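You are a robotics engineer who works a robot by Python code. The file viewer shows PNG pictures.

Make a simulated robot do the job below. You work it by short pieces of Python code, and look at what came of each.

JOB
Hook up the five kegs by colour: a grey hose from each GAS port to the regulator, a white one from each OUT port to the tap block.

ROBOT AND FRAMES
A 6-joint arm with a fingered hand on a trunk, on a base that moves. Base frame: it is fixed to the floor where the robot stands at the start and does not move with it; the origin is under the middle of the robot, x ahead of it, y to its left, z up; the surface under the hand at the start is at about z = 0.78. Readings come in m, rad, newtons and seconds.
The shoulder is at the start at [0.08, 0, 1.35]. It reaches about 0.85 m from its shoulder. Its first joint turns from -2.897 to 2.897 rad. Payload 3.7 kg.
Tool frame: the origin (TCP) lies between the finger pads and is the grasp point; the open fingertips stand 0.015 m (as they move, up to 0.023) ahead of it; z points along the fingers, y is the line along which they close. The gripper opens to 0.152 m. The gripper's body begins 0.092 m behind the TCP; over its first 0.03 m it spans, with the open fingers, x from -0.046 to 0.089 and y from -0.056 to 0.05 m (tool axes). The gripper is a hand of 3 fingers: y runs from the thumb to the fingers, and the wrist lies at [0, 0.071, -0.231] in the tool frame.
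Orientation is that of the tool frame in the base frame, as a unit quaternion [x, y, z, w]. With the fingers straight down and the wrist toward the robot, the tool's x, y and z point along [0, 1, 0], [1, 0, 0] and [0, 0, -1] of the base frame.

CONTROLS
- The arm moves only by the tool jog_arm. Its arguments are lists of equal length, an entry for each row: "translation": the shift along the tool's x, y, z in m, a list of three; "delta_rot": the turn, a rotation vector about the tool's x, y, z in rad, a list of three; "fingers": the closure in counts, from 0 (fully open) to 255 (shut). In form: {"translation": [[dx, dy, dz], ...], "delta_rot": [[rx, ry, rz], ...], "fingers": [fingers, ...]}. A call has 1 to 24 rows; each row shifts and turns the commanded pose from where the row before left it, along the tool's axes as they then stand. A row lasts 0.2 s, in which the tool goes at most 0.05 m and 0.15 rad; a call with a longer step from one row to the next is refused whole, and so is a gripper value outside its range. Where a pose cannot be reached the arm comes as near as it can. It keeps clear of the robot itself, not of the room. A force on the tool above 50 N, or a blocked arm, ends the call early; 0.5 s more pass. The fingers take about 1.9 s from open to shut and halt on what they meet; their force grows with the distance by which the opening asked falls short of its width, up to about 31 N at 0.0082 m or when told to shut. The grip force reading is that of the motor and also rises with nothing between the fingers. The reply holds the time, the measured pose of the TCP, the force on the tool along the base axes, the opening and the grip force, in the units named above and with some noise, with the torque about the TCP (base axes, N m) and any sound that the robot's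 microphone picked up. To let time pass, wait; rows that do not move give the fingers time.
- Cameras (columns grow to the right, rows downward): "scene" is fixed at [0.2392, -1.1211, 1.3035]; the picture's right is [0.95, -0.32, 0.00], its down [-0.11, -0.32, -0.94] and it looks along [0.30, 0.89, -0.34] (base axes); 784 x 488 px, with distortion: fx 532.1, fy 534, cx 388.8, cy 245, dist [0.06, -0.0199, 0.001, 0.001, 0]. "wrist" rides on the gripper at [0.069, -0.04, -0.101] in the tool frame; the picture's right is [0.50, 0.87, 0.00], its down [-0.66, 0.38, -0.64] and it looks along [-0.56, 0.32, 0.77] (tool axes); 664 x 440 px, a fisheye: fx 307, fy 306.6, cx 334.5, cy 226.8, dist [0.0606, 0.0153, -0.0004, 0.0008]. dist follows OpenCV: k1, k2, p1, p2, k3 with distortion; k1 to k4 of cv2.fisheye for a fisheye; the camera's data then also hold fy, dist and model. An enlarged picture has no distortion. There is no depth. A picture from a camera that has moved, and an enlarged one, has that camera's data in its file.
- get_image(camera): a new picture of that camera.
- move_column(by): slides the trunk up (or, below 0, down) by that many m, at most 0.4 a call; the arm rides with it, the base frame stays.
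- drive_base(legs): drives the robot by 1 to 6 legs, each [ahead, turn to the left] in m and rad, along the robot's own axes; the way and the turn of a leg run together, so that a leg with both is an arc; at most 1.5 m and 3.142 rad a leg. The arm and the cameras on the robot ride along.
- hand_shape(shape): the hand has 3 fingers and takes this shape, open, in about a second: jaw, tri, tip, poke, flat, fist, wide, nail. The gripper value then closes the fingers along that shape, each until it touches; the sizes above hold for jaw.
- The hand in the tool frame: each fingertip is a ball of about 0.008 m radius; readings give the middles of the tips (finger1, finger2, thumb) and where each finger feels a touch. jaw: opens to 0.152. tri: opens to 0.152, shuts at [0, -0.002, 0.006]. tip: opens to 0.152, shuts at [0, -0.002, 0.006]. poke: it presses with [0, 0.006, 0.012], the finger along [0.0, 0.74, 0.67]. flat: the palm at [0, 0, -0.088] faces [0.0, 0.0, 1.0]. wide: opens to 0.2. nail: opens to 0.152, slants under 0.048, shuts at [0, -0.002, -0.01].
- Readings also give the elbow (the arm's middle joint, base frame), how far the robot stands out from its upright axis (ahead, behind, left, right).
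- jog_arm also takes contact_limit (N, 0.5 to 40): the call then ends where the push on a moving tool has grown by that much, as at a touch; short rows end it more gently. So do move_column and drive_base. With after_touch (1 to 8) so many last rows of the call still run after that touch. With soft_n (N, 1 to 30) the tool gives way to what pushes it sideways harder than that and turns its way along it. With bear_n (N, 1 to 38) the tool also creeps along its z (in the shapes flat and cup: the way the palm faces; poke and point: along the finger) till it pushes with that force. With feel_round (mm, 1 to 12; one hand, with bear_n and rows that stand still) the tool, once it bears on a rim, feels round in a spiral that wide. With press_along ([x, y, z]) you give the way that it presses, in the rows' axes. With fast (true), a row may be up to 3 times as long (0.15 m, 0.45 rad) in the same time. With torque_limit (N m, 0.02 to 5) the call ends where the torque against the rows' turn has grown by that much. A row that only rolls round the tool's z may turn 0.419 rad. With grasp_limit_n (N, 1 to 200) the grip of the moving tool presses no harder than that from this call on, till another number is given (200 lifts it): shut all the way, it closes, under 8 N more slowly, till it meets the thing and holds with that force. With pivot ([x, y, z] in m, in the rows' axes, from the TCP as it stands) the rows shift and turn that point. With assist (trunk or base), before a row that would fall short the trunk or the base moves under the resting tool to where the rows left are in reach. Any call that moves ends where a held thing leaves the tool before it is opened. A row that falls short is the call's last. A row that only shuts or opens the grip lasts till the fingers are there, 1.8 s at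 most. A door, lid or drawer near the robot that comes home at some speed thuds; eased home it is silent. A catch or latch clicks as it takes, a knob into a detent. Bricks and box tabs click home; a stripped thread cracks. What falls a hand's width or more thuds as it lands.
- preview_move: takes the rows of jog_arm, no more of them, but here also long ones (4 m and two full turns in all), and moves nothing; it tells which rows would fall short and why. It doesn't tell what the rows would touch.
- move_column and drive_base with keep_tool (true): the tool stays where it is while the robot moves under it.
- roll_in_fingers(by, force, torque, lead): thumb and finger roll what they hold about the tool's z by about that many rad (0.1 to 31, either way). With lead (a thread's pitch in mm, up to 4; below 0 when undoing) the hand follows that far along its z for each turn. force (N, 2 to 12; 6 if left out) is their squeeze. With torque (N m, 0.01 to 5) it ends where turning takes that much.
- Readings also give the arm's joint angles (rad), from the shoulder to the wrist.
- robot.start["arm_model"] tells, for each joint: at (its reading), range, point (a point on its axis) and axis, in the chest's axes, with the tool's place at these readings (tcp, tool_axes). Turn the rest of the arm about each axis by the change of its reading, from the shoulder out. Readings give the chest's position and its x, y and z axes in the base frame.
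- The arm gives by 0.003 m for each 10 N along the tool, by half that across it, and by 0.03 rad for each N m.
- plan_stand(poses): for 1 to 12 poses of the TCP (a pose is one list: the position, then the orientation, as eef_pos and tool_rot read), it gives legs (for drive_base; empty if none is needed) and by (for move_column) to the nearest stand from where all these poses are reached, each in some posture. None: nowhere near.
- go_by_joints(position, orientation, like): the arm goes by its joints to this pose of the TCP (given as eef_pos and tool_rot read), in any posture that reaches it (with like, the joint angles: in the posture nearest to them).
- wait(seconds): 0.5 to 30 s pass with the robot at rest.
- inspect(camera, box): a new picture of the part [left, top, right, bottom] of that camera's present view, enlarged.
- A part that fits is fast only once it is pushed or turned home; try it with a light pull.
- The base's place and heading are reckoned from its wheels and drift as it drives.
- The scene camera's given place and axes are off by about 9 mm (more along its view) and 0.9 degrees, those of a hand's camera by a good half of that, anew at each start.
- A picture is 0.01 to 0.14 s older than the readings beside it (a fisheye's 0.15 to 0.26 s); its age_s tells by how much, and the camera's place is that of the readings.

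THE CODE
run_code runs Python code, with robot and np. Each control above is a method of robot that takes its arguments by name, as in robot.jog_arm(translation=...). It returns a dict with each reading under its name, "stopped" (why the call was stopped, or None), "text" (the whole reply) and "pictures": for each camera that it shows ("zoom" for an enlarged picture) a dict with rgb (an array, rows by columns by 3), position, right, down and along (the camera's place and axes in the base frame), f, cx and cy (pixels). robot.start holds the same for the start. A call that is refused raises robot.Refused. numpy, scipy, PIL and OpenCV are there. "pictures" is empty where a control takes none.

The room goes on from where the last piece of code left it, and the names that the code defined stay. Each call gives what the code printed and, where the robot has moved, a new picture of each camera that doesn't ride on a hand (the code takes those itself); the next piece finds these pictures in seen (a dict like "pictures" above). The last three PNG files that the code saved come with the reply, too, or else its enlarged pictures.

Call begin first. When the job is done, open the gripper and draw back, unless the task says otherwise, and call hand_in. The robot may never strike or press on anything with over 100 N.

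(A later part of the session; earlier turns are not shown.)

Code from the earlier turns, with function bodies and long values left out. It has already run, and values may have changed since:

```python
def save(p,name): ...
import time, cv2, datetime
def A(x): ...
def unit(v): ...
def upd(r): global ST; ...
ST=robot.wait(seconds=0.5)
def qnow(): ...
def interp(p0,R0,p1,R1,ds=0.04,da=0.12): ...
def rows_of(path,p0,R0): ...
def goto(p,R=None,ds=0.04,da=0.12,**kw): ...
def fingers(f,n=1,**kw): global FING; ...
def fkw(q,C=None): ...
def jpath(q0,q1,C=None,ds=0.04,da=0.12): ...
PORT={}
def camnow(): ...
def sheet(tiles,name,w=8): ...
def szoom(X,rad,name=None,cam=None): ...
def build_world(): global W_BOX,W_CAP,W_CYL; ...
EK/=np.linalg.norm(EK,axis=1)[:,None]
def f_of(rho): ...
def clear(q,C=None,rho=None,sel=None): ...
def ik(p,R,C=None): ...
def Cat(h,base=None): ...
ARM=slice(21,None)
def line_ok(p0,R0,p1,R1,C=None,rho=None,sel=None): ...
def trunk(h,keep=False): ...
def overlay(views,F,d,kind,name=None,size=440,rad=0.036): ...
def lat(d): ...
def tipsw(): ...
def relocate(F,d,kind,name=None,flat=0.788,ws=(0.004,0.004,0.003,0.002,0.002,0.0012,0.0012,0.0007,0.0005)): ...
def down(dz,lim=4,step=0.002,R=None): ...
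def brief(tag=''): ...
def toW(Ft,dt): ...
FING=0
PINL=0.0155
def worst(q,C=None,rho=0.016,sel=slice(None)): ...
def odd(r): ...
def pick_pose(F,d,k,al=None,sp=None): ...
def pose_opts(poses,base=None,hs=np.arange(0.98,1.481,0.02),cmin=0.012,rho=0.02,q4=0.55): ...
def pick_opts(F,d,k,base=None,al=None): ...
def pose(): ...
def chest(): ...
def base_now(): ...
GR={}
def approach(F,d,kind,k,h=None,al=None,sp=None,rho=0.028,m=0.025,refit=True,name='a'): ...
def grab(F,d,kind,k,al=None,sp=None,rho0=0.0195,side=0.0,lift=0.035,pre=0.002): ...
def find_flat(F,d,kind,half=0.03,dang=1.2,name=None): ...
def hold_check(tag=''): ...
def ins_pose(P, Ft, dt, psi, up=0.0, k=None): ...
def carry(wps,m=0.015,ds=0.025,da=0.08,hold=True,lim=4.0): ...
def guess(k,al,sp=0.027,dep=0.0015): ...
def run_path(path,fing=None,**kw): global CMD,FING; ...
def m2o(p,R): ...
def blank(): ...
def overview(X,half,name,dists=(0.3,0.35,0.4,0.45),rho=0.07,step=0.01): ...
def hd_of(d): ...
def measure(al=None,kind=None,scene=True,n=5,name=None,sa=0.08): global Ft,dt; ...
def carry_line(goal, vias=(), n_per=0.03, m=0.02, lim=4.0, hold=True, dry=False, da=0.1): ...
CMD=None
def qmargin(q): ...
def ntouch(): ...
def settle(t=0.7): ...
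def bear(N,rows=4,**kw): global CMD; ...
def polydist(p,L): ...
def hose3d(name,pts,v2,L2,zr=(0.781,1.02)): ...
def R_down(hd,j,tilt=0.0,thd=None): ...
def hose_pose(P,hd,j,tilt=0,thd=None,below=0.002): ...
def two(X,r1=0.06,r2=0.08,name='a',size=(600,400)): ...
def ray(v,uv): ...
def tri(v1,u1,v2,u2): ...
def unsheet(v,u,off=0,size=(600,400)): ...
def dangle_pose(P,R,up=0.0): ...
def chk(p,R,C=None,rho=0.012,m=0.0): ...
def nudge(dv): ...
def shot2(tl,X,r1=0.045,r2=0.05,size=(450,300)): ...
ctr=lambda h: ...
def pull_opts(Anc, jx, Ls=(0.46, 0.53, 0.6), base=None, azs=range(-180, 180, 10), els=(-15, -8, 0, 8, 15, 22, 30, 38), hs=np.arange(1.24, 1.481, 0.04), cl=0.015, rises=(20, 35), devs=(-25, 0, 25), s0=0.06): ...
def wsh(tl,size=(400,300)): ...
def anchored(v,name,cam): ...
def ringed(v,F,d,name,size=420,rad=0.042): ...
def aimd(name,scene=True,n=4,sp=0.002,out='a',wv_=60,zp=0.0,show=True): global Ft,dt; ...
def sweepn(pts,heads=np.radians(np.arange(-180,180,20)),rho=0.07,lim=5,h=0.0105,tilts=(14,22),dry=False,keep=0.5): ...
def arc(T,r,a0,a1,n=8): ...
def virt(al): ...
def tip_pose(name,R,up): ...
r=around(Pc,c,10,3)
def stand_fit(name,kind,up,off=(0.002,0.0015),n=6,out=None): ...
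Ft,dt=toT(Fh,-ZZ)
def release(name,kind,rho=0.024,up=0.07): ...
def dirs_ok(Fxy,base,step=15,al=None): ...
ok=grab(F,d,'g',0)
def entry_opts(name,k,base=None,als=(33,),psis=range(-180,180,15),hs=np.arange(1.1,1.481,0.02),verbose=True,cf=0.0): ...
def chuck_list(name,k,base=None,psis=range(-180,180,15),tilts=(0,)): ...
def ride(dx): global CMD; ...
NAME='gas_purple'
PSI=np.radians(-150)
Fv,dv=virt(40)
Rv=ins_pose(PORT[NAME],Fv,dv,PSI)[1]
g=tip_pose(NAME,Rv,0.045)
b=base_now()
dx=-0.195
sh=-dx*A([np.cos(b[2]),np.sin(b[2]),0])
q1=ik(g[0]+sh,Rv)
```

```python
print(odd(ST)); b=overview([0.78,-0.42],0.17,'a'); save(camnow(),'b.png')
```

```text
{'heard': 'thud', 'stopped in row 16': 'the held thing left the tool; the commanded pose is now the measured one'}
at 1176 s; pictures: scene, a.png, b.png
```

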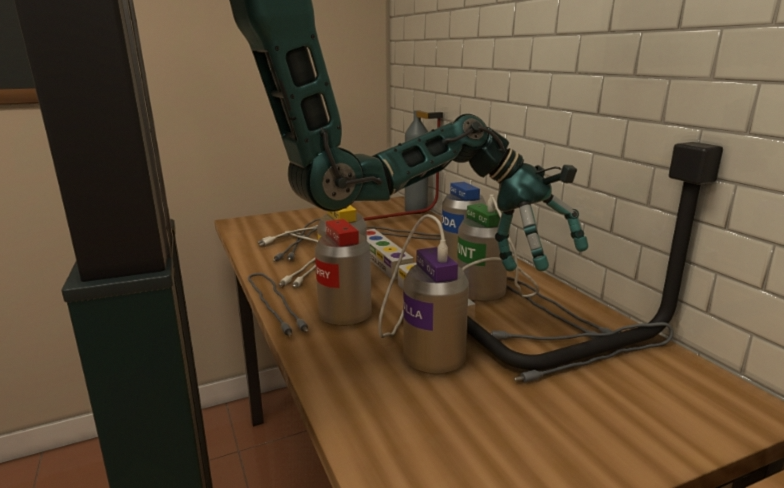

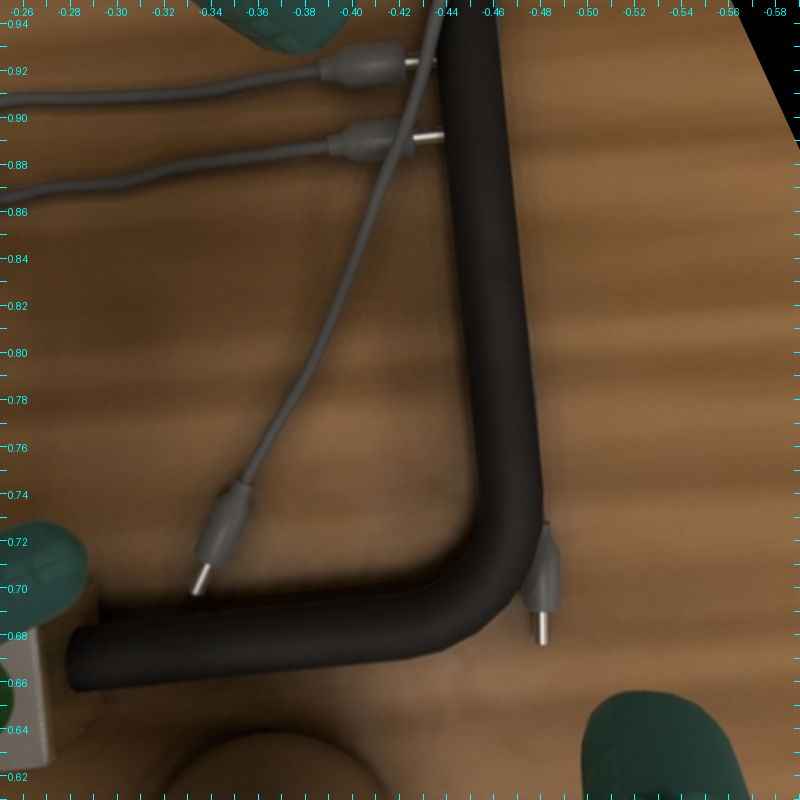

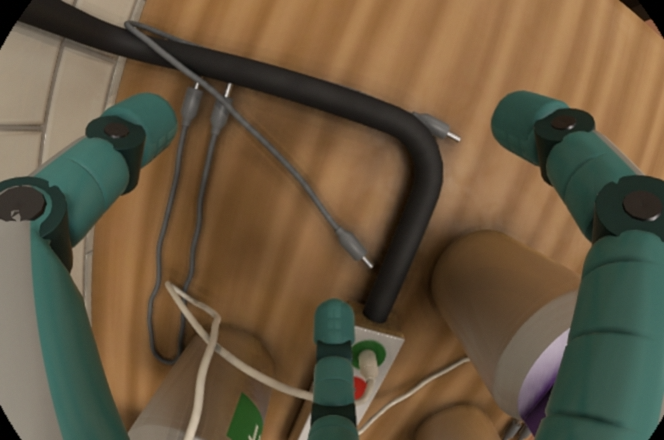

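```python
F5b,d5b=find_flat(A([0.710,-0.338,0.788]),unit(A([-0.92,0.39,0])),'g',0.012,0.3)
b=base_now()
for bx in (0.246,0.27,0.29):
    base=(bx,b[1],b[2]); print(bx,[(k,al,max(pick_opts(F5b,d5b,k,base,al),default=None)) for k in range(3) for al in (52,60)])
print(dirs_ok((0.76,-0.36),tuple(b),al=58)); print(dirs_ok((0.66,-0.57),tuple(b),al=58))
print(W_CAP); blank()
```

```text
found 0.71 [ 0.7122 -0.3389  0.788 ] [-0.9039  0.4278  0.    ] [(174, 186, 186)]
0.246 [(0, 52, None), (0, 60, None), (1, 52, None), (1, 60, (0.363, 1.38, 0.24, 0.02)), (2, 52, None), (2, 60, None)]
0.27 [(0, 52, None), (0, 60, None), (1, 52, (0.174, 1.38, 0.08, 0.016)), (1, 60, (0.441, 1.4, 0.3, 0.023)), (2, 52, None), (2, 60, None)]
0.29 [(0, 52, None), (0, 60, None), (1, 52, (0.368, 1.38, 0.29, 0.012)), (1, 60, (0.461, 1.42, 0.3, 0.027)), (2, 52, None), (2, 60, None)]
{0: [-150, -75, 30, 45], 1: [], 2: [-60, 45, 60, 75]}
{0: [-180, -165, -150, -75, -60, -45, -30, -15, 0, 15, 135, 150, 165], 1: [-15, 0, 15, 30, 45, 60, 75, 90, 105, 120, 135, 150, 165], 2: [0, 15, 30, 45]}
[[ 0.675  -0.29    0.803   0.685  -0.43    0.803   0.014 ]
 [ 0.685  -0.43    0.803   0.73   -0.463   0.803   0.014 ]
 [ 0.73   -0.463   0.803   0.97   -0.44    0.803   0.014 ]
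 [ 0.97   -0.44    0.803   0.995  -0.44    0.85    0.014 ]
 [ 0.995  -0.44    0.85    0.995  -0.44    1.15    0.014 ]
 [ 0.62    0.21    0.803   0.61    0.37    0.8     0.006 ]
 [ 0.61    0.37    0.8     0.65    0.4     0.8     0.006 ]
 [ 0.65    0.4     0.8     0.9     0.42    0.8     0.006 ]
 [ 0.9     0.42    0.8     0.92    0.425   1.1     0.006 ]
 [ 0.6712 -0.2638  0.8366  0.6712 -0.2638  0.8646  0.008 ]
 [ 0.7907 -0.1721  0.9815  0.7907 -0.1721  1.0095  0.008 ]
 [ 0.6623 -0.1719  0.8366  0.6623 -0.1719  0.8646  0.008 ]
 [ 0.5816 -0.3907  0.9807  0.5816 -0.3907  1.0087  0.008 ]]
at 1176 s; pictures: a.png
```

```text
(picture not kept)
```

```python
sweepn([(0.682,-0.463),(0.698,-0.478),(0.700,-0.50),(0.69,-0.55),(0.68,-0.575)],heads=np.radians(np.arange(20,121,20)),lim=4)
p,R=pose(); goto(p+[0,0,0.06]); b=overview([0.70,-0.54],0.11,'a')
```

```text
sweep 0.33 1.48 1 120 14
in F [0.3, 0.2, 0.0] open 0.1227 grip 0.1 rho [70.1 70.7 69.4] tz [6.1 6.4 5.1] h [35.3  9.6 36.1] touch []
swept F [0.2, -0.1, 0.3] open 0.1227 grip 0.0 rho [70.1 70.7 69.4] tz [6.1 6.4 5.1] h [38.1 11.9 38.5] touch []
at 1203 s; pictures: scene, a.png
```

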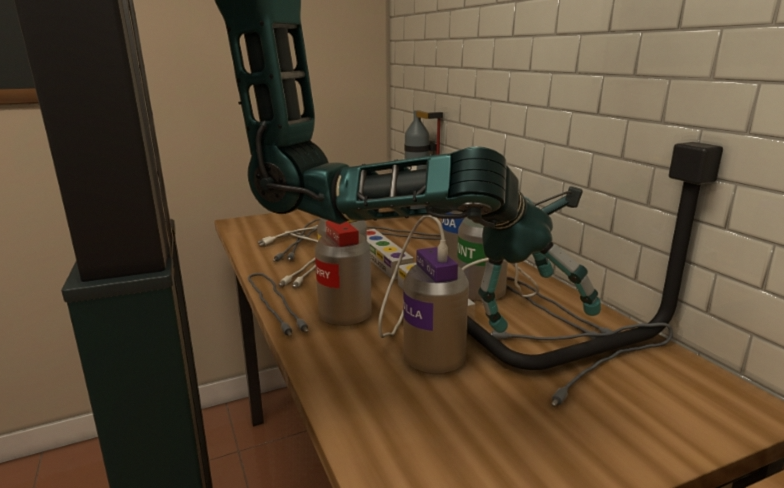

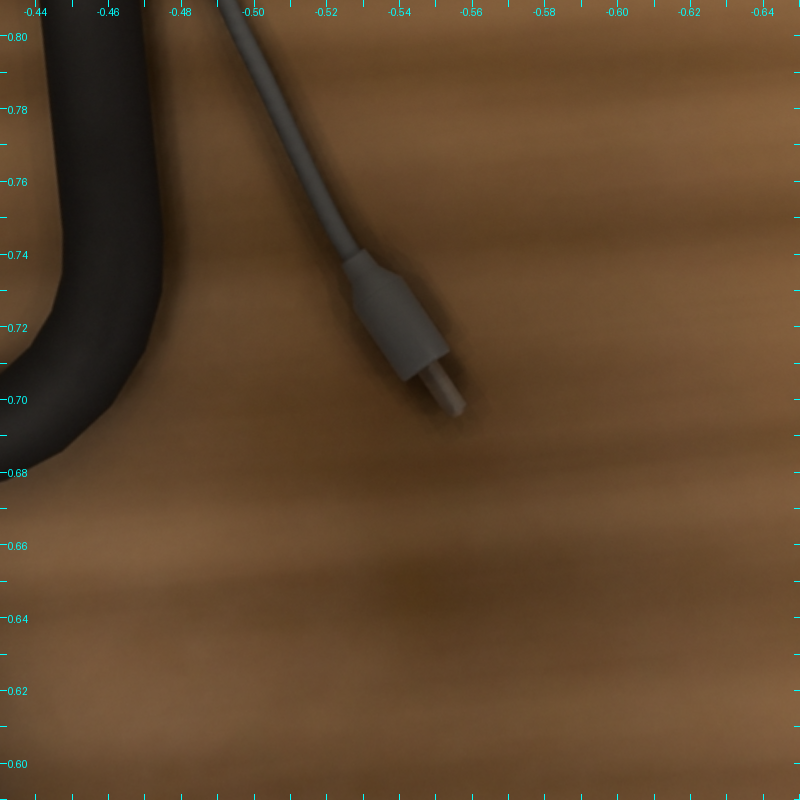

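```python
b=base_now()
for bx in (0.246,0.28): print(bx,dirs_ok((0.71,-0.585),(bx,b[1],b[2]),al=58))
sweepn([(0.733,-0.503),(0.733,-0.54),(0.735,-0.575)],heads=np.radians(np.arange(-40,121,20)),lim=4)
p,R=pose(); goto(p+[0,0,0.06]); b=overview([0.72,-0.56],0.10,'a')
```

```text
0.246 {0: [-180, -165, -150, -105, -90, -75, -60, -45, -30, -15, 0, 15, 165], 1: [-60, -45, -30, -15, 0, 15, 30, 45, 60, 75, 105, 120, 135, 150], 2: [-15, 0, 15, 30, 45]}
0.28 {0: [-180, -165, -150, -105, -90, -75, -60, -45, -30, -15, 0, 15, 150, 165], 1: [-60, -45, -30, -15, 0, 15, 30, 45, 60, 75, 90, 105, 120, 135, 150], 2: [-15, 0, 15, 30, 45]}
sweep 0.57 1.48 2 20 14
in F [0.2, 0.2, -0.5] open 0.1227 grip 0.0 rho [70.1 70.7 69.4] tz [6.1 6.4 5.1] h [35.1 34.9 10.5] touch []
swept F [-0.6, -0.1, 0.2] open 0.1227 grip 0.1 rho [70.1 70.7 69.4] tz [6.1 6.4 5.1] h [35.7 35.8 11.4] touch []
at 1217 s; pictures: scene, a.png
```

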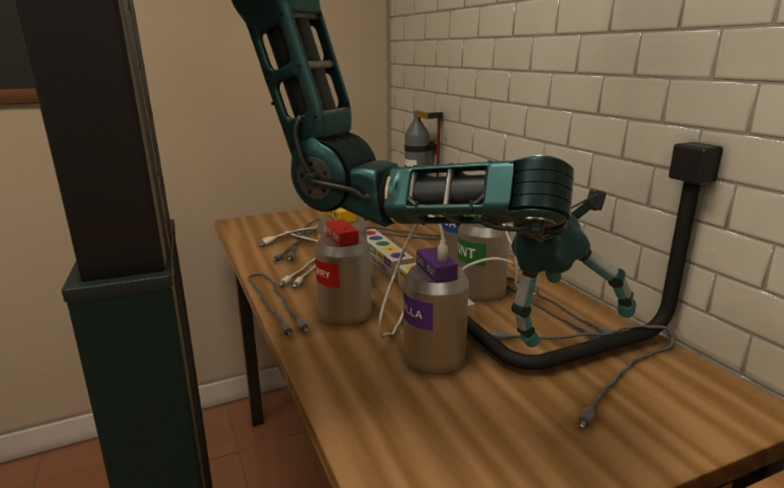

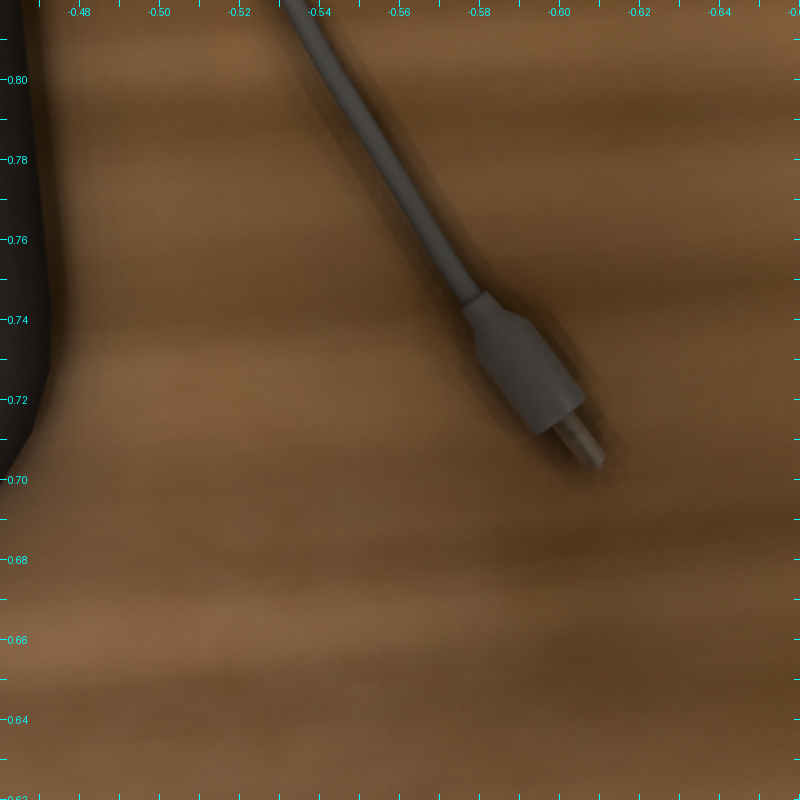

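```python
F,d=find_flat(A([0.716,-0.600,0.788]),unit(A([-0.81,-0.58,0])),'g',0.012,0.3)
print([(k,al,max(pick_opts(F,d,k,None,al),default=None)) for k in range(3) for al in (56,62,66)])
F,d=approach(F,d,'g',0,al=62,sp=0.022,name=None); print(qnow())
ok=grab(F,d,'g',0,al=62,sp=0.022,lift=0.025); print(ok)
if ok:
    VS=measure(55,name='b')
    fingers(255,3,grasp_limit_n=10); settle(1.0); brief(); VS=measure(None,name='a',sa=0.12)
```

```text
found 0.87 [ 0.7156 -0.6002  0.788 ] [-0.8052 -0.593   0.    ] [(191, 202, 204)]
[(0, 56, None), (0, 62, None), (0, 66, None), (1, 56, None), (1, 62, None), (1, 66, None), (2, 56, None), (2, 62, None), (2, 66, None)]
Traceback (most recent call last):
  File "code196", line 3, in <module>
    F,d=approach(F,d,'g',0,al=62,sp=0.022,name=None); print(qnow())
        ~~~~~~~~^^^^^^^^^^^^^^^^^^^^^^^^^^^^^^^^^^^^
  File "code57", line 5, in approach
    if h is None: h=max(o)[1]
                    ~~~^^^
ValueError: max() iterable argument is empty
at 1217 s; pictures: 1967_zoom.png, 1969_zoom.png
```

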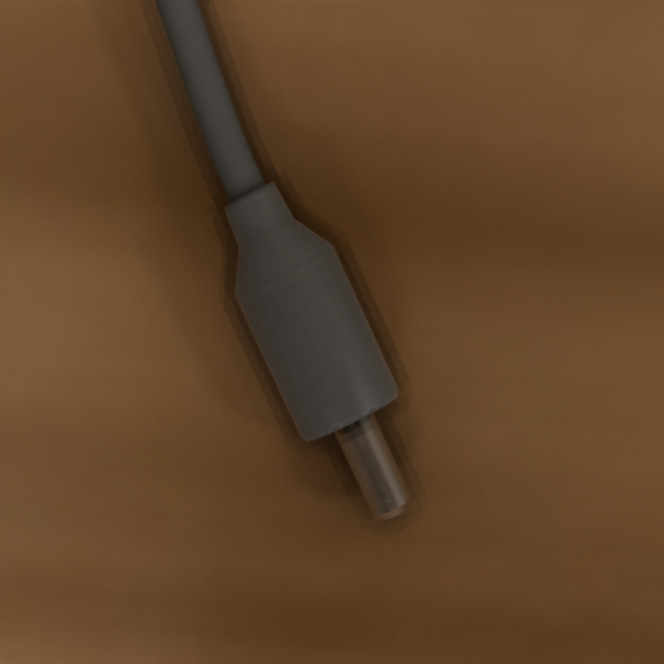

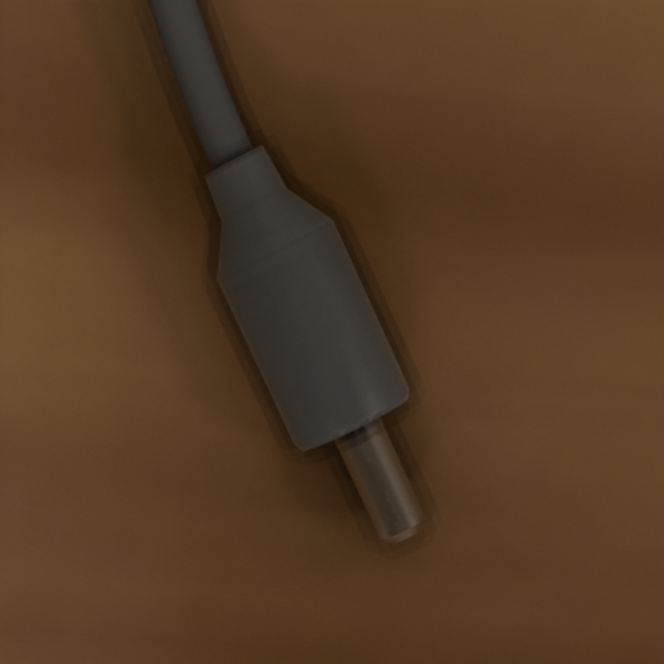

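```python
T=F-0.0365*d
sweepn(arc(T,0.044,-112,-160,6),heads=np.radians(np.arange(-100,61,20)),lim=4)
p,R=pose(); goto(p+[0,0,0.06]); b=overview([0.72,-0.58],0.08,'a')
F,d=find_flat(T+0.0365*A([-1,-0.15,0]),unit(A([-1,-0.15,0])),'g',0.02,0.6); print(np.degrees(hd_of(d)))
print([(k,al,max(pick_opts(F,d,k,None,al),default=None)) for k in range(2) for al in (56,62,66)])
```

```text
sweep 0.56 1.46 2 0 14
in F [-0.2, 0.3, 0.0] open 0.1227 grip 0.0 rho [70.1 70.7 69.4] tz [6.1 6.4 5.1] h [33.9 34.5 10. ] touch []
swept F [-0.3, 0.4, 0.0] open 0.1227 grip 0.1 rho [70.1 70.7 69.4] tz [6.1 6.4 5.1] h [34.7 35.  10.8] touch []
found 0.88 [ 0.7052 -0.5801  0.788 ] [-0.8761 -0.4821  0.    ] [(186, 200, 202)]
-151.17668026274765
[(0, 56, (0.232, 1.38, 0.06, 0.029)), (0, 62, (0.302, 1.4, 0.07, 0.038)), (0, 66, (0.379, 1.42, 0.1, 0.047)), (1, 56, None), (1, 62, None), (1, 66, None)]
at 1232 s; pictures: scene, a.png
```

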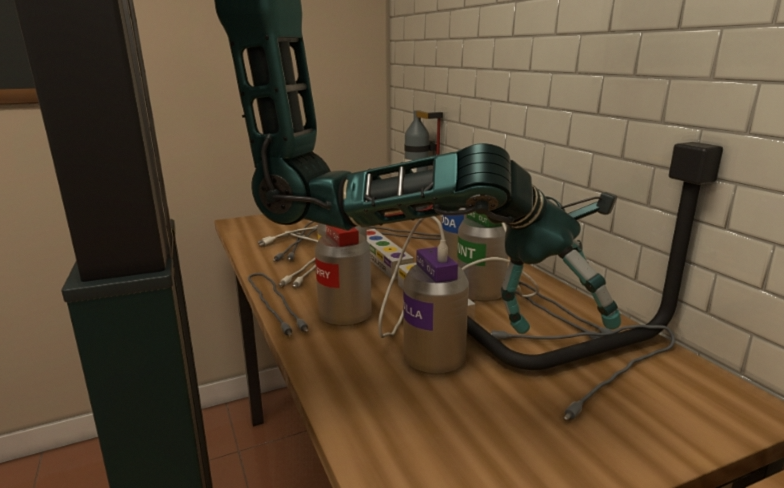

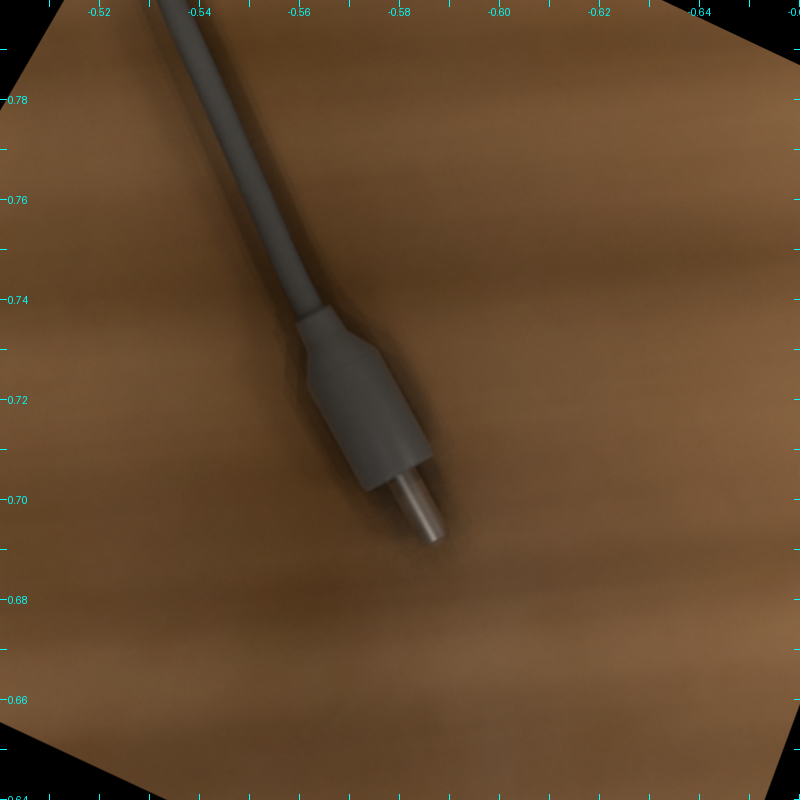

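```python
F,d=approach(F,d,'g',0,al=63,sp=0.022,name=None); print(qnow())
ok=grab(F,d,'g',0,al=63,sp=0.022,lift=0.025); print(ok)
if ok:
    VS=measure(55,name='b')
    fingers(255,3,grasp_limit_n=10); settle(1.0); brief(); VS=measure(None,name='a',sa=0.12)
```

```text
trunk 1.42 [(0.377, 1.42, 0.08, 0.054)]
plug [ 0.7057 -0.5812  0.788 ] [-0.8671 -0.4981  0.    ] [(122, 145, 197)] moved [ 0.0005 -0.0011  0.    ]
[ 0.269  0.438  1.019 -0.518 -1.131 -2.84 ]
down F [-0.8, 0.1, 3.5] open 0.0231 grip 0.1 rho [19.6 18.7 18.5] tz [ -9.7 -10.1  -9.6] h [21.2  8.5  8.1] touch [None, [-22, 7, -3], [-4, -21, -3]]
   off along -1.0 lat -1.0 z -3.0
shut F [-0.76, -0.29, 5.06] open 0.0183 grip 4.9 rho [18.2 16.4 15.5] tz [-11.2 -10.4  -9.7] h [21.8  9.2  8.8] touch [[10, 6, -5], [-10, 2, -10], [-3, -11, -10]]
lift F [0.07, 0.01, -0.28] open 0.0174 grip 3.6 rho [17.6 15.6 15.5] tz [-10.3  -9.9  -9.7] h [45.5 33.6 33.5] touch [[11, 6, -4], [-11, 2, -9], [-2, -11, -10]]
True
  fit 147 tip [18.9 11.1  8.6] [0.7484 0.4425 0.4941] [(89, 99, 191), (77, 94, 146)] [[1.8, 2.5]]
  fit 145 tip [18.9 11.1  8.5] [0.7478 0.4433 0.4942] [(88, 98, 192), (77, 96, 146)] [[1.8, 2.6]]
alpha 60.4 side 0.5  sp 19.4  axis offset from pinch (u,v,z) mm [-0.7 -0.2  1.2]
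 F [-0.15, 0.07, -0.19] open 0.0174 grip 6.9 rho [17.8 16.2 16.5] tz [-10.7 -11.3 -10.7] h [45.9 34.7 34. ] touch [[9, 6, -4], [-12, 2, -10], [-3, -10, -11]]
  fit 149 tip [18.1 10.5  8.9] [0.7313 0.4318 0.5279] [(79, 90, 191), (90, 99, 152)] [[1.9, 2.5]]
  fit 119 tip [19.4 10.   7.7] [0.7753 0.4096 0.4808] [(82, 92, 194), (38, 49, 142)] [[-0.6, -0.6]]
alpha 58.1 side 0.5  sp 19.7  axis offset from pinch (u,v,z) mm [-0.8 -0.2  1.3]
at 1262 s; pictures: scene, b.png, a.png
```

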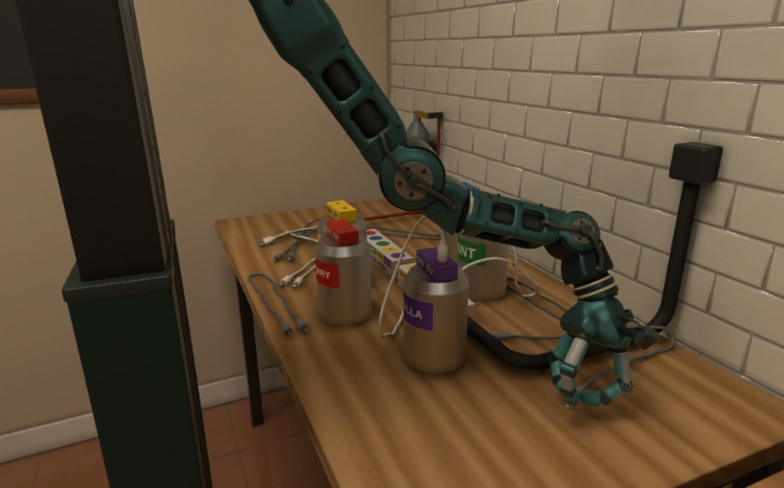

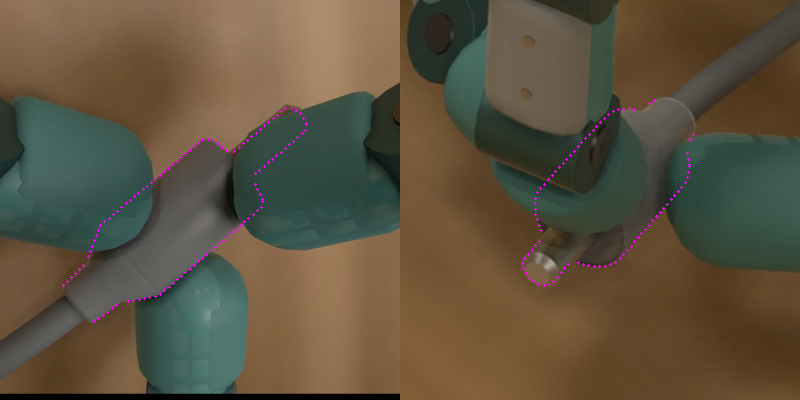

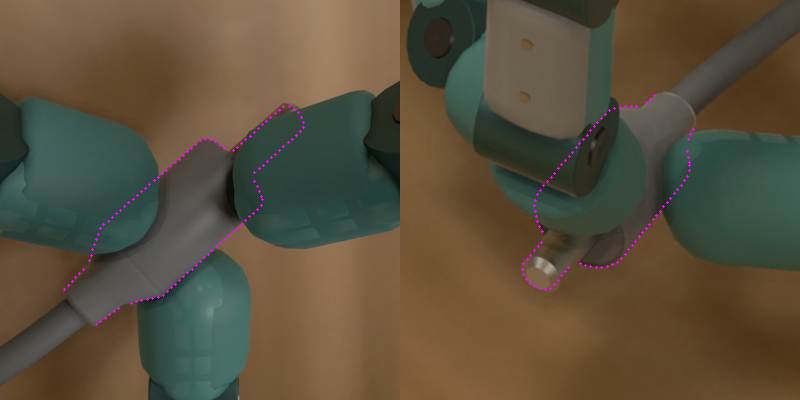

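```python
tl=[]
for N in (12,16,22):
    fingers(255,3,grasp_limit_n=N); settle(1.0); brief(str(N)); wsh(tl,(300,300))
VS=measure(None,sa=0.15); tl+=overlay(VS[:1],Ft,dt,'g',size=300); sheet(tl,'a.png',4)
```

```text
12 F [0.26, 0.1, -0.15] open 0.0177 grip 8.6 rho [17.8 16.2 16.5] tz [-10.7 -11.3 -10.7] h [46.  34.8 34.1] touch [[10, 6, -4], [-10, 2, -9], [-3, -10, -11]]
16 F [-0.1, -0.08, -0.4] open 0.0169 grip 11.4 rho [16.3 15.1 14.5] tz [-11.5 -10.5 -10. ] h [46.  34.5 33.9] touch [[10, 6, -4], [-10, 2, -9], [-4, -10, -12]]
22 F [0.02, 0.16, -0.45] open 0.016 grip 15.5 rho [16.3 15.1 14.5] tz [-11.5 -10.5 -10. ] h [45.9 34.4 33.8] touch [[9, 6, -4], [-10, 2, -9], [-3, -10, -10]]
  fit 136 tip [17.  10.   8.9] [0.7154 0.4242 0.5552] [(75, 86, 192), (81, 97, 156)] [[1.9, 2.5]]
  fit 134 tip [17.  10.   8.9] [0.715  0.4243 0.5557] [(78, 89, 192), (76, 96, 154)] [[1.9, 2.5]]
alpha 56.3 side 0.6  sp 17.6  axis offset from pinch (u,v,z) mm [-0.5 -0.6  0.8]
at 1269 s; pictures: scene, a.png
```

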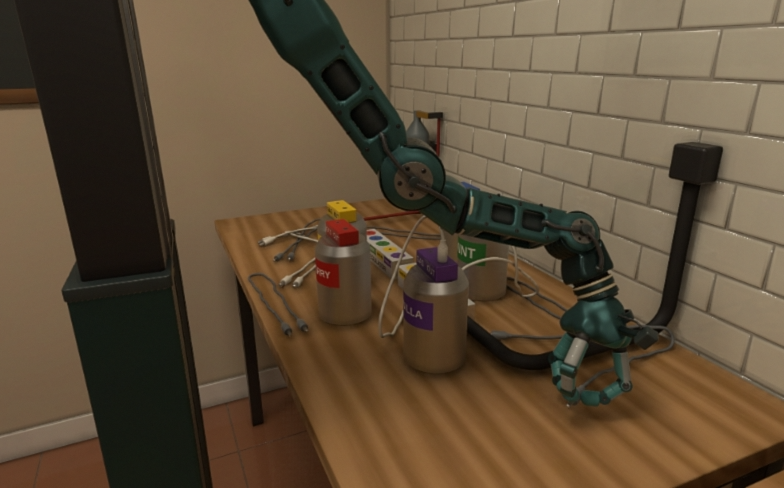

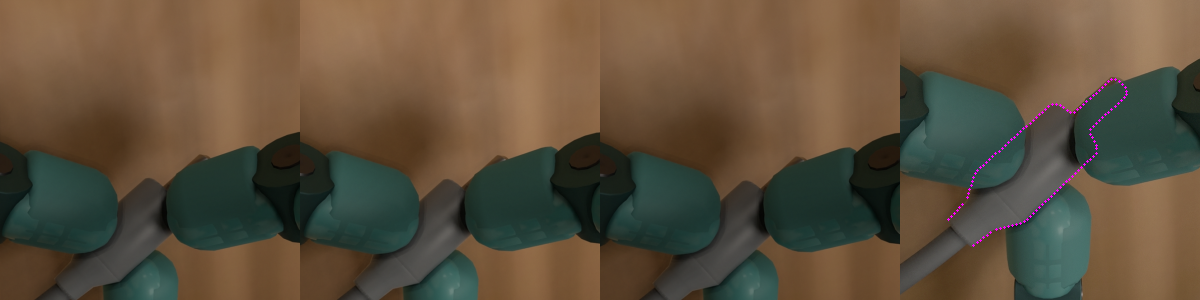

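```python
fingers(255,1,grasp_limit_n=5); r=down(0.03,2.5,0.002); fingers(f_of(0.026),2,grasp_limit_n=5); goto(pose()[0]+[0,0,0.04]); settle(0.5)
F,d=relocate(F,d,'g'); print(np.degrees(hd_of(d)),pick_opts(F,d,0,None,61))
ok=grab(F,d,'g',0,al=61,sp=0.026,lift=0.025); print(ok)
if ok:
    VS=measure(55); tl=overlay(VS,Ft,dt,'g',size=300)
    fingers(255,3,grasp_limit_n=12); settle(1.0); brief(); VS=measure(None,sa=0.15); tl+=overlay(VS,Ft,dt,'g',size=300); sheet(tl,'a.png',4)
```

```text
STOP: stopped in row 15: the force on the tool changed by as much as was asked; the commanded po
goto err [ 0.0018 -0.0004  0.0036] [-0.0019 -0.0058 -0.0017]
plug [ 0.7091 -0.5852  0.788 ] [-0.861  -0.5086  0.    ] [(102, 141, 197)] moved [ 0.0035 -0.004   0.    ]
-149.42835396073036 [(0.31, 1.4, 0.05, 0.044)]
STOP: stopped in row 18: the force on the tool changed by as much as was asked; the commanded po
down F [0.8, 0.2, 0.6] open 0.0234 grip 0.0 rho [19.5 19.  20.1] tz [-10.  -11.  -10.3] h [25.4 12.2 11.7] touch []
   off along -0.5 lat 0.4 z 0.1
shut F [-1.68, -0.36, 7.71] open 0.0183 grip 4.8 rho [15.8 17.7 15.5] tz [-12.2  -9.6 -10.8] h [23.6  9.5 10.8] touch [[7, 7, -5], [-12, 3, -7], [-5, -8, -4]]
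lift F [0.19, 0.04, -0.4] open 0.0152 grip 3.1 rho [14.1 17.7 13.9] tz [-10.6  -9.6 -10.3] h [45.7 33.8 35. ] touch [[5, 8, -3], [-12, 3, -4], [-4, -9, -4]]
True
  fit 183 tip [19.1 15.  19.8] [0.6675 0.4392 0.6013] [(98, 99, 190), (107, 118, 158)] [[2.8, 1.7]]
  fit 181 tip [19.2 15.  19.8] [0.668  0.4388 0.601 ] [(97, 99, 190), (106, 116, 158)] [[2.8, 1.7]]
alpha 53.0 side 2.7  sp 28.0  axis offset from pinch (u,v,z) mm [-2.7 -0.4  3.6]
 F [0.11, -0.05, -0.37] open 0.0128 grip 8.3 rho [11.9 16.5 13.1] tz [-11.8 -10.7 -10.8] h [45.6 35.1 35.7] touch [[3, 6, -4], [-10, 4, -4], [-4, -8, -4]]
  fit 51 tip [10.8 24.1 19. ] [0.2156 0.7032 0.6775] [(25, 30, 154), (26, 33, 199)] [[0.1, 0.1]]
  fit 43 tip [ 6.  22.6 21.6] [0.0845 0.6613 0.7454] [(21, 27, 139), (22, 29, 211)] [[0.1, 0.1]]
alpha 38.5 side 30.1  sp 28.7  axis offset from pinch (u,v,z) mm [ 2.  -6.6  3.3]
at 1293 s; pictures: scene, a.png
```

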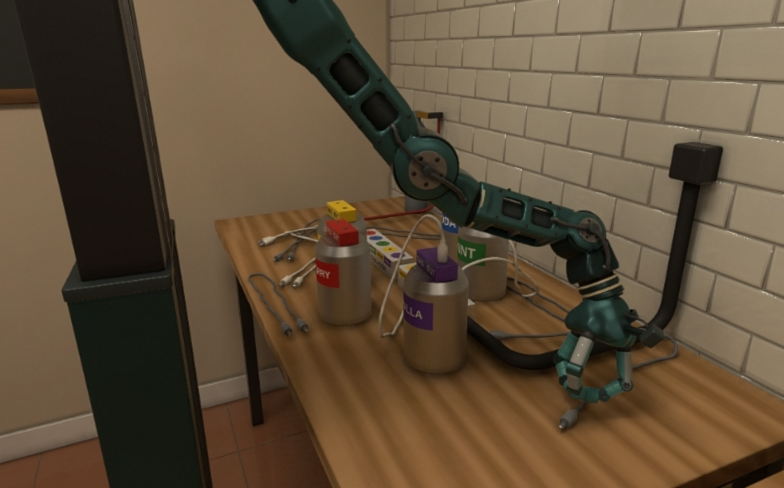

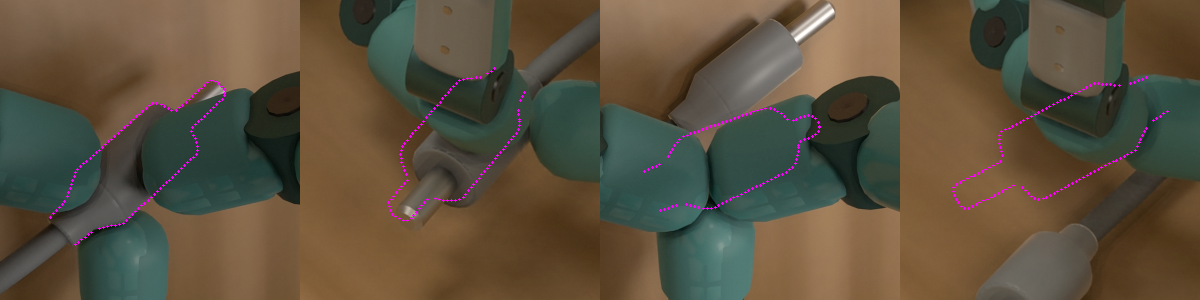

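```python
def grab2(F,d,kind,k,al=63,sp=0.0225,rho0=0.0195,lift=0.025):
    g=pick_pose(F,d,k,al,sp); fingers(f_of(rho0),1,grasp_limit_n=5)
    goto(g[0]+[0,0,0.016],g[1],ds=0.012); settle(0.5)
    e=pose()[0]-g[0]; print('   hover off along %.1f lat %.1f'%(e@d*1000,e@lat(d)*1000))
    run_path(interp(*pose(),g[0]+[0,0,-0.0055],g[1],0.0012),contact_limit=4.5); settle(0.5); brief('down')
    hs=np.sort(tipsw()[:,2]-0.78)
    if hs[1]>0.0102 and ST['mean force'][2]<2.5: bear(3,3); brief('bear'); hs=np.sort(tipsw()[:,2]-0.78)
    e=pose()[0]-g[0]; print('   off along %.1f lat %.1f z %.1f'%(e@d*1000,e@lat(d)*1000,e[2]*1000))
    GR.update(F=F,d=d,kind=kind,k=k,al=al,g=g)
    if hs[1]>0.012: print('too high, not closing'); return False
    fingers(255,1,grasp_limit_n=5); settle(0.5); brief('shut')
    r=run_path(interp(*pose(),pose()[0]+[0,0,lift],g[1],0.003)); fingers(255,2,grasp_limit_n=11); settle(0.7); brief('lift')
    global Ft,dt
    Ft,dt=guess(k,59,0.0235,0.0005)
    return ntouch()==3
fingers(f_of(0.028),1,grasp_limit_n=5); goto(pose()[0]+[0,0,0.025]); settle(0.6)
F,d=find_flat(F+0.005*d,d,'g',0.02,0.5,name='a'); print(np.degrees(hd_of(d)),pick_opts(F,d,0,None,63))
```

```text
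found 0.67 [ 0.687  -0.5962  0.788 ] [-0.8722 -0.4892  0.    ] [(178, 196, 196)]
-150.71461812390842 [(0.326, 1.42, 0.04, 0.047)]
at 1295 s; pictures: scene, a.png
```

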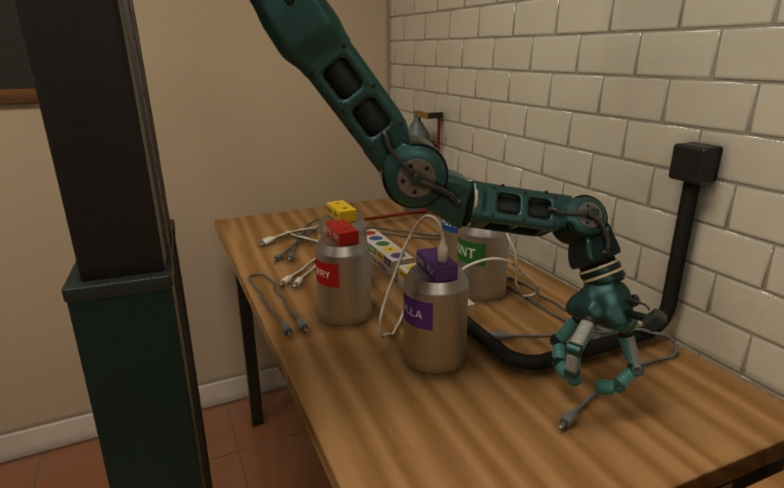

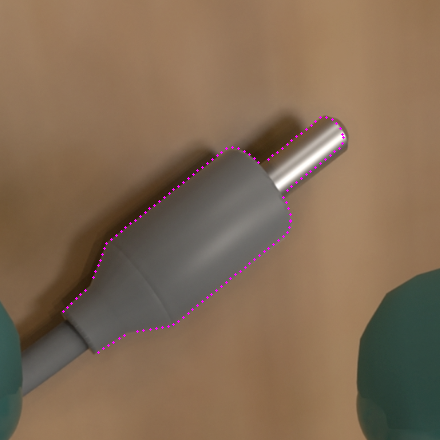

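```python
F,d=approach(F,d,'g',0,h=1.42,al=63,sp=0.0225,name=None)
ok=grab2(F,d,'g',0); print(ok)
if ok: VS=measure(None,name='a',sa=0.06)
```

```text
trunk 1.42 [(0.326, 1.42, 0.04, 0.047)]
plug [ 0.6878 -0.5951  0.788 ] [-0.8675 -0.4975  0.    ] [(126, 150, 198)] moved [0.0008 0.0011 0.    ]
   hover off along -1.3 lat 0.5
STOP: stopped in row 20: the force on the tool changed by as much as was asked; the commanded po
down F [0.05, -0.26, 3.24] open 0.0233 grip 0.0 rho [19.6 19.8 20.3] tz [ -9.3 -10.1 -10.5] h [23.9 11.2 11.3] touch [[12, 7, -1], None, None]
   off along -0.4 lat 0.0 z -0.1
shut F [-1.76, -0.9, 8.63] open 0.0156 grip 0.0 rho [11.5 17.3 18.6] tz [-11.3 -10.   -9.4] h [23.1 12.8 12. ] touch [[4, 2, -3], None, None]
lift F [0.08, -0.05, 0.0] open 0.0002 grip 0.0 rho [ 0.6 14.7 13.6] tz [-13.   -8.4  -7.4] h [41.8 34.4 33.8] touch []
False
at 1310 s; pictures: scene, 2068_zoom.png
```

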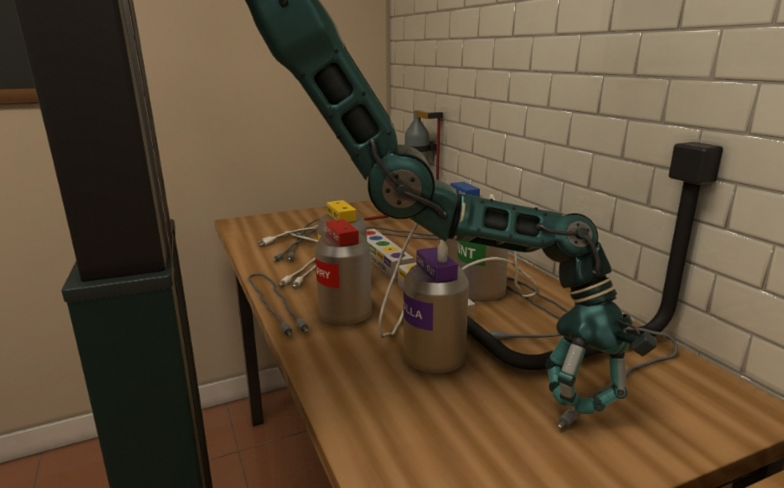

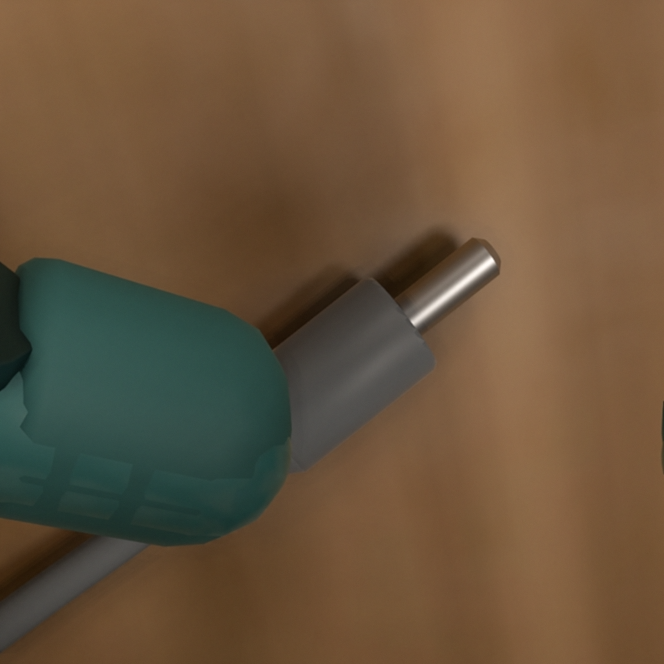

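```python
fingers(f_of(0.028),1,grasp_limit_n=5); goto(pose()[0]+[0,0,0.025]); settle(0.6)
F,d=find_flat(F,d,'g',0.015,0.4); print(np.degrees(hd_of(d)),pick_opts(F,d,0,None,63))
ok=grab2(F,d,'g',0,sp=0.021,rho0=0.0215); print(ok)
if ok: VS=measure(None,name='a',sa=0.06)
else: blank()
```

```text
found 0.55 [ 0.6881 -0.5953  0.788 ] [-0.8777 -0.4792  0.    ] [(137, 155, 198)]
-151.36459990788194 [(0.349, 1.42, 0.06, 0.049)]
   hover off along 0.7 lat -1.5
STOP: stopped in row 17: the force on the tool changed by as much as was asked; the commanded po
down F [1.01, -0.37, 2.44] open 0.0267 grip 0.0 rho [22.5 21.6 21.1] tz [-10.4 -10.  -10.2] h [24.8  9.2  9.5] touch [None, [-24, 7, -3], [-5, -24, -2]]
   off along -0.4 lat 0.5 z -1.5
shut F [-0.49, -0.28, 2.43] open 0.018 grip 5.1 rho [17.4 15.6 16.1] tz [-11.3 -10.6 -10.2] h [22.3  9.9  9.8] touch [[12, 5, -5], [-11, 4, -10], [-4, -10, -10]]
lift F [-0.52, -0.17, -0.05] open 0.0167 grip 7.7 rho [17.  16.3 15.1] tz [-11.7 -10.8 -11.5] h [47.6 35.3 36.4] touch [[10, 4, -5], [-11, 3, -9], [-3, -10, -10]]
True
  fit 162 tip [16.8 11.   9.2] [0.7062 0.4416 0.5534] [(78, 81, 192), (100, 104, 159)] [[1.6, 2.4]]
  fit 160 tip [16.8 11.   9.2] [0.7071 0.4414 0.5524] [(79, 81, 192), (97, 101, 156)] [[1.6, 2.4]]
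alpha 56.4 side 1.7  sp 19.0  axis offset from pinch (u,v,z) mm [-0.8 -0.3  1.3]
at 1325 s; pictures: scene, a.png
```

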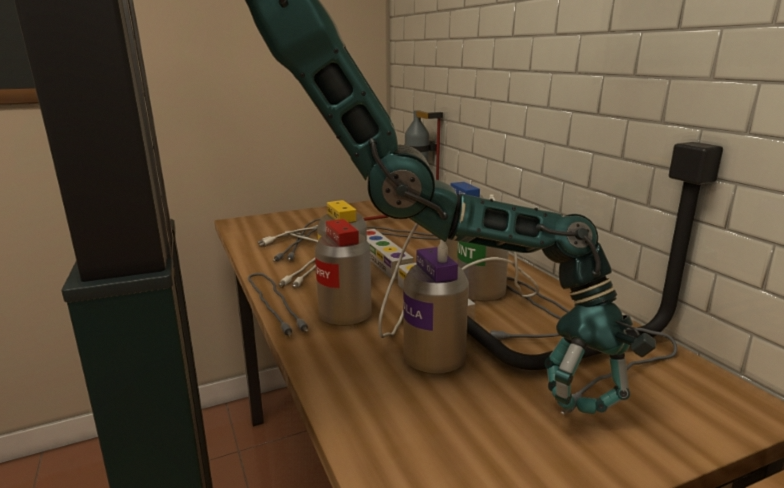

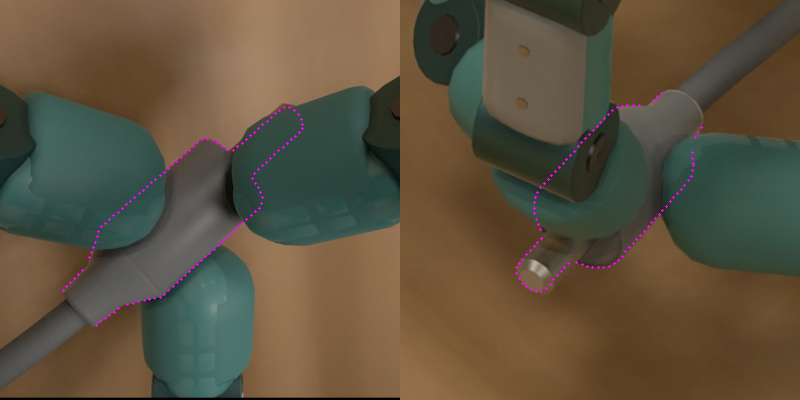

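```python
def pinch_c():
    k=GR['k']; t=A(ST['fingertips']); pin=np.mean([t[i] for i in range(3) if i!=k],0); s=(Ft-pin)@dt; return Ft-s*dt,s
def R_tilt(psi,al,k=None):
    k=GR['k'] if k is None else k; a=np.radians(al); return ins_pose(A([0,0,0.]),A([0,0,0.]),np.cos(a)*A([0,0,1.])+np.sin(a)*EK[k],psi,k=k)[1]
def alpha_now(): return np.degrees(np.arctan2(dt@EK[GR['k']],dt[2]))
def rows_bear(path,N):
    global CMD
    p0,R0=pose(); T,D=rows_of(path,p0,R0); CMD=None
    return upd(robot.jog_arm(translation=T,delta_rot=D,fingers=[FING]*len(T),bear_n=N,press_along=[float(x) for x in R0.T@A([0,0,-1.])]))
PSI=np.radians(-165); Rh=R_tilt(PSI,34); X=A([0.70,-0.58,0.78]); g=(X+[0,0,0.012]-Rh@(Ft+PINL*dt),Rh)
print(ik(*g),qmargin(ik(*g)),line_ok(*pose(),g[0]+[0,0,0.02],Rh,rho=0.016),worst(ik(g[0]-[0,0,0.012],Rh),None,0.017)); chk(*g,rho=0.016)
blank()
```

```text
[ 0.7224 -0.011   1.3447  0.8021 -0.355   2.8146] 0.12739287258329623 (np.float64(0.0256), np.float64(-0.188)) (2, 0, 0.0012)
at 1325 s; pictures: a.png
```

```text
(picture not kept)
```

```python
for X in (A([0.70,-0.58,0.78]),A([0.74,-0.55,0.78]),A([0.66,-0.6,0.78])):
  for ps in (-175,175,165,150,135,120):
    Rh=R_tilt(np.radians(ps),33); g=(X+[0,0,0.0]-Rh@(Ft+PINL*dt),Rh); q=ik(*g); print(X[:2],ps,q.round(2),round(qmargin(q),2),worst(q,None,0.017,ARM),line_ok(*pose(),g[0]+[0,0,0.03],Rh,rho=0.016))
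blank()
```

```text
[ 0.7  -0.58] -175 [ 0.62 -0.03  1.32  0.02 -0.21 -2.6 ] 0.06 (25, 0, 0.0592) (np.float64(0.0256), np.float64(0.098))
[ 0.7  -0.58] 175 [ 0.52 -0.04  1.34 -0.82 -0.33 -1.66] 0.12 (38, 9, 0.0397) (np.float64(0.0256), np.float64(0.087))
[ 0.7  -0.58] 165 [ 0.42 -0.03  1.33 -1.08 -0.55 -1.29] 0.14 (38, 9, 0.0183) (np.float64(0.0242), np.float64(0.101))
[ 0.7  -0.58] 150 [ 0.29  0.03  1.26 -1.17 -0.89 -1.03] 0.22 (38, 9, -0.0091) (np.float64(-0.0015), np.float64(0.12))
[ 0.7  -0.58] 135 [ 0.2   0.12  1.14 -1.16 -1.19 -0.85] 0.35 (38, 9, -0.021) (np.float64(-0.0165), np.float64(0.12))
[ 0.7  -0.58] 120 [ 0.15  0.26  0.95 -1.1  -1.43 -0.67] 0.52 (37, 34, -0.0276) (np.float64(-0.0183), np.float64(0.12))
[ 0.74 -0.55] -175 [ 0.46  0.03  1.25 -0.61 -0.25 -1.91] 0.1 (38, 9, 0.0283) (np.float64(0.0256), np.float64(0.12))
[ 0.74 -0.55] 175 [ 0.36  0.04  1.25 -1.02 -0.45 -1.39] 0.23 (38, 9, 0.0074) (np.float64(0.0176), np.float64(0.12))
[ 0.74 -0.55] 165 [ 0.27  0.06  1.22 -1.15 -0.67 -1.16] 0.26 (38, 9, -0.0096) (np.float64(-0.0017), np.float64(0.12))
[ 0.74 -0.55] 150 [ 0.16  0.13  1.13 -1.18 -0.99 -0.94] 0.37 (38, 9, -0.0257) (np.float64(-0.0223), np.float64(0.12))
[ 0.74 -0.55] 135 [ 0.09  0.25  0.96 -1.16 -1.26 -0.76] 0.52 (37, 34, -0.038) (np.float64(-0.025), np.float64(0.12))
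[ 0.74 -0.55] 120 [ 0.06  0.43  0.67 -1.08 -1.45 -0.53] 0.29 (36, 34, -0.0008) (np.float64(-0.0041), np.float64(0.12))
[ 0.66 -0.6 ] -175 [ 0.78 -0.08  1.38  0.58 -0.26  3.07] -0.12 (25, 0, 0.0593) (np.float64(0.0256), np.float64(-0.092))
[ 0.66 -0.6 ] 175 [ 0.67 -0.11  1.41 -0.45 -0.24 -2.08] 0.05 (25, 0, 0.0592) (np.float64(0.0256), np.float64(0.012))
[ 0.66 -0.6 ] 165 [ 0.56 -0.11  1.41 -0.98 -0.43 -1.45] 0.04 (39, 9, 0.0424) (np.float64(0.0256), np.float64(0.007))
[ 0.66 -0.6 ] 150 [ 0.41 -0.07  1.37 -1.15 -0.79 -1.11] 0.09 (39, 9, 0.0108) (np.float64(0.0161), np.float64(0.052))
[ 0.66 -0.6 ] 135 [ 0.29  0.01  1.28 -1.16 -1.12 -0.92] 0.2 (39, 9, -0.0091) (np.float64(-0.0018), np.float64(0.12))
[ 0.66 -0.6 ] 120 [ 0.23  0.13  1.14 -1.12 -1.39 -0.75] 0.35 (38, 9, -0.0147) (np.float64(-0.0088), np.float64(0.12))
at 1325 s; pictures: a.png
```

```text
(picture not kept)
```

```python
X=A([0.70,-0.58,0.78]); PSI=np.radians(180); Rh=R_tilt(PSI,33); g=(X+[0,0,0.02]-Rh@(Ft+PINL*dt),Rh)
print(pose_opts([pose(),g,(g[0]-[0,0,0.022],Rh)])); trunk(1.37,keep=True)
print(ik(*g),line_ok(*pose(),*g,rho=0.016)); carry([(pose()[0]+[0,0,0.015],pose()[1]),g],lim=None); settle(0.5); brief()
VS=measure(None,sa=0.04); tl=overlay(VS,Ft,dt,'g',size=300)
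r=down(0.026,1.5,0.002); settle(0.5); brief('touch'); F,d=toW(Ft,dt); print(F+PINL*d,d)
sheet(tl+[cv2.resize(szoom(X+[0,0,0.025],0.05)['rgb'],(480,300))][:0],'a.png',2); szoom(X+[0,0,0.025],0.05,'b');
```

```text
[(0.285, 1.4, 0.07, 0.036), (0.375, 1.42, 0.09, 0.048)]
[ 0.5707 -0.0884  1.6542 -0.2511 -0.4983 -2.2939] (np.float64(0.0221), np.float64(0.005))
planner (line: 0.024 -0.024 0.06)
planner (line: 0.0221 -0.023 0.08)
 F [0.15, 0.09, 0.05] open 0.0172 grip 7.7 rho [17.  16.3 15.1] tz [-11.7 -10.8 -11.5] h [40.  53.1 53. ] touch [[10, 6, -4], [-11, 2, -8], [-4, -9, -11]]
  fit 128 tip [19.4 11.1  8.9] [0.7467 0.4264 0.5105] [(74, 78, 192), (82, 90, 204)] [[3.5, 1.1]]
  fit 128 tip [19.7 10.9  8.5] [0.7585 0.4206 0.4979] [(73, 76, 193), (82, 88, 204)] [[3.5, 1.3]]
alpha 59.3 side -0.2  sp 20.7  axis offset from pinch (u,v,z) mm [-0.9 -0.4  1.6]
STOP: stopped in row 13: the force on the tool changed by as much as was asked; the commanded po
touch F [-0.36, 0.23, 0.69] open 0.0176 grip 7.8 rho [17.  16.3 15.1] tz [-11.7 -10.8 -11.5] h [20.8 33.9 33.8] touch [[9, 4, -4], [-11, 3, -8], [-3, -10, -9]]
[ 0.7008 -0.58    0.7806] [-0.4423 -0.0015 -0.8969]
at 1337 s; pictures: scene, a.png, b.png
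```

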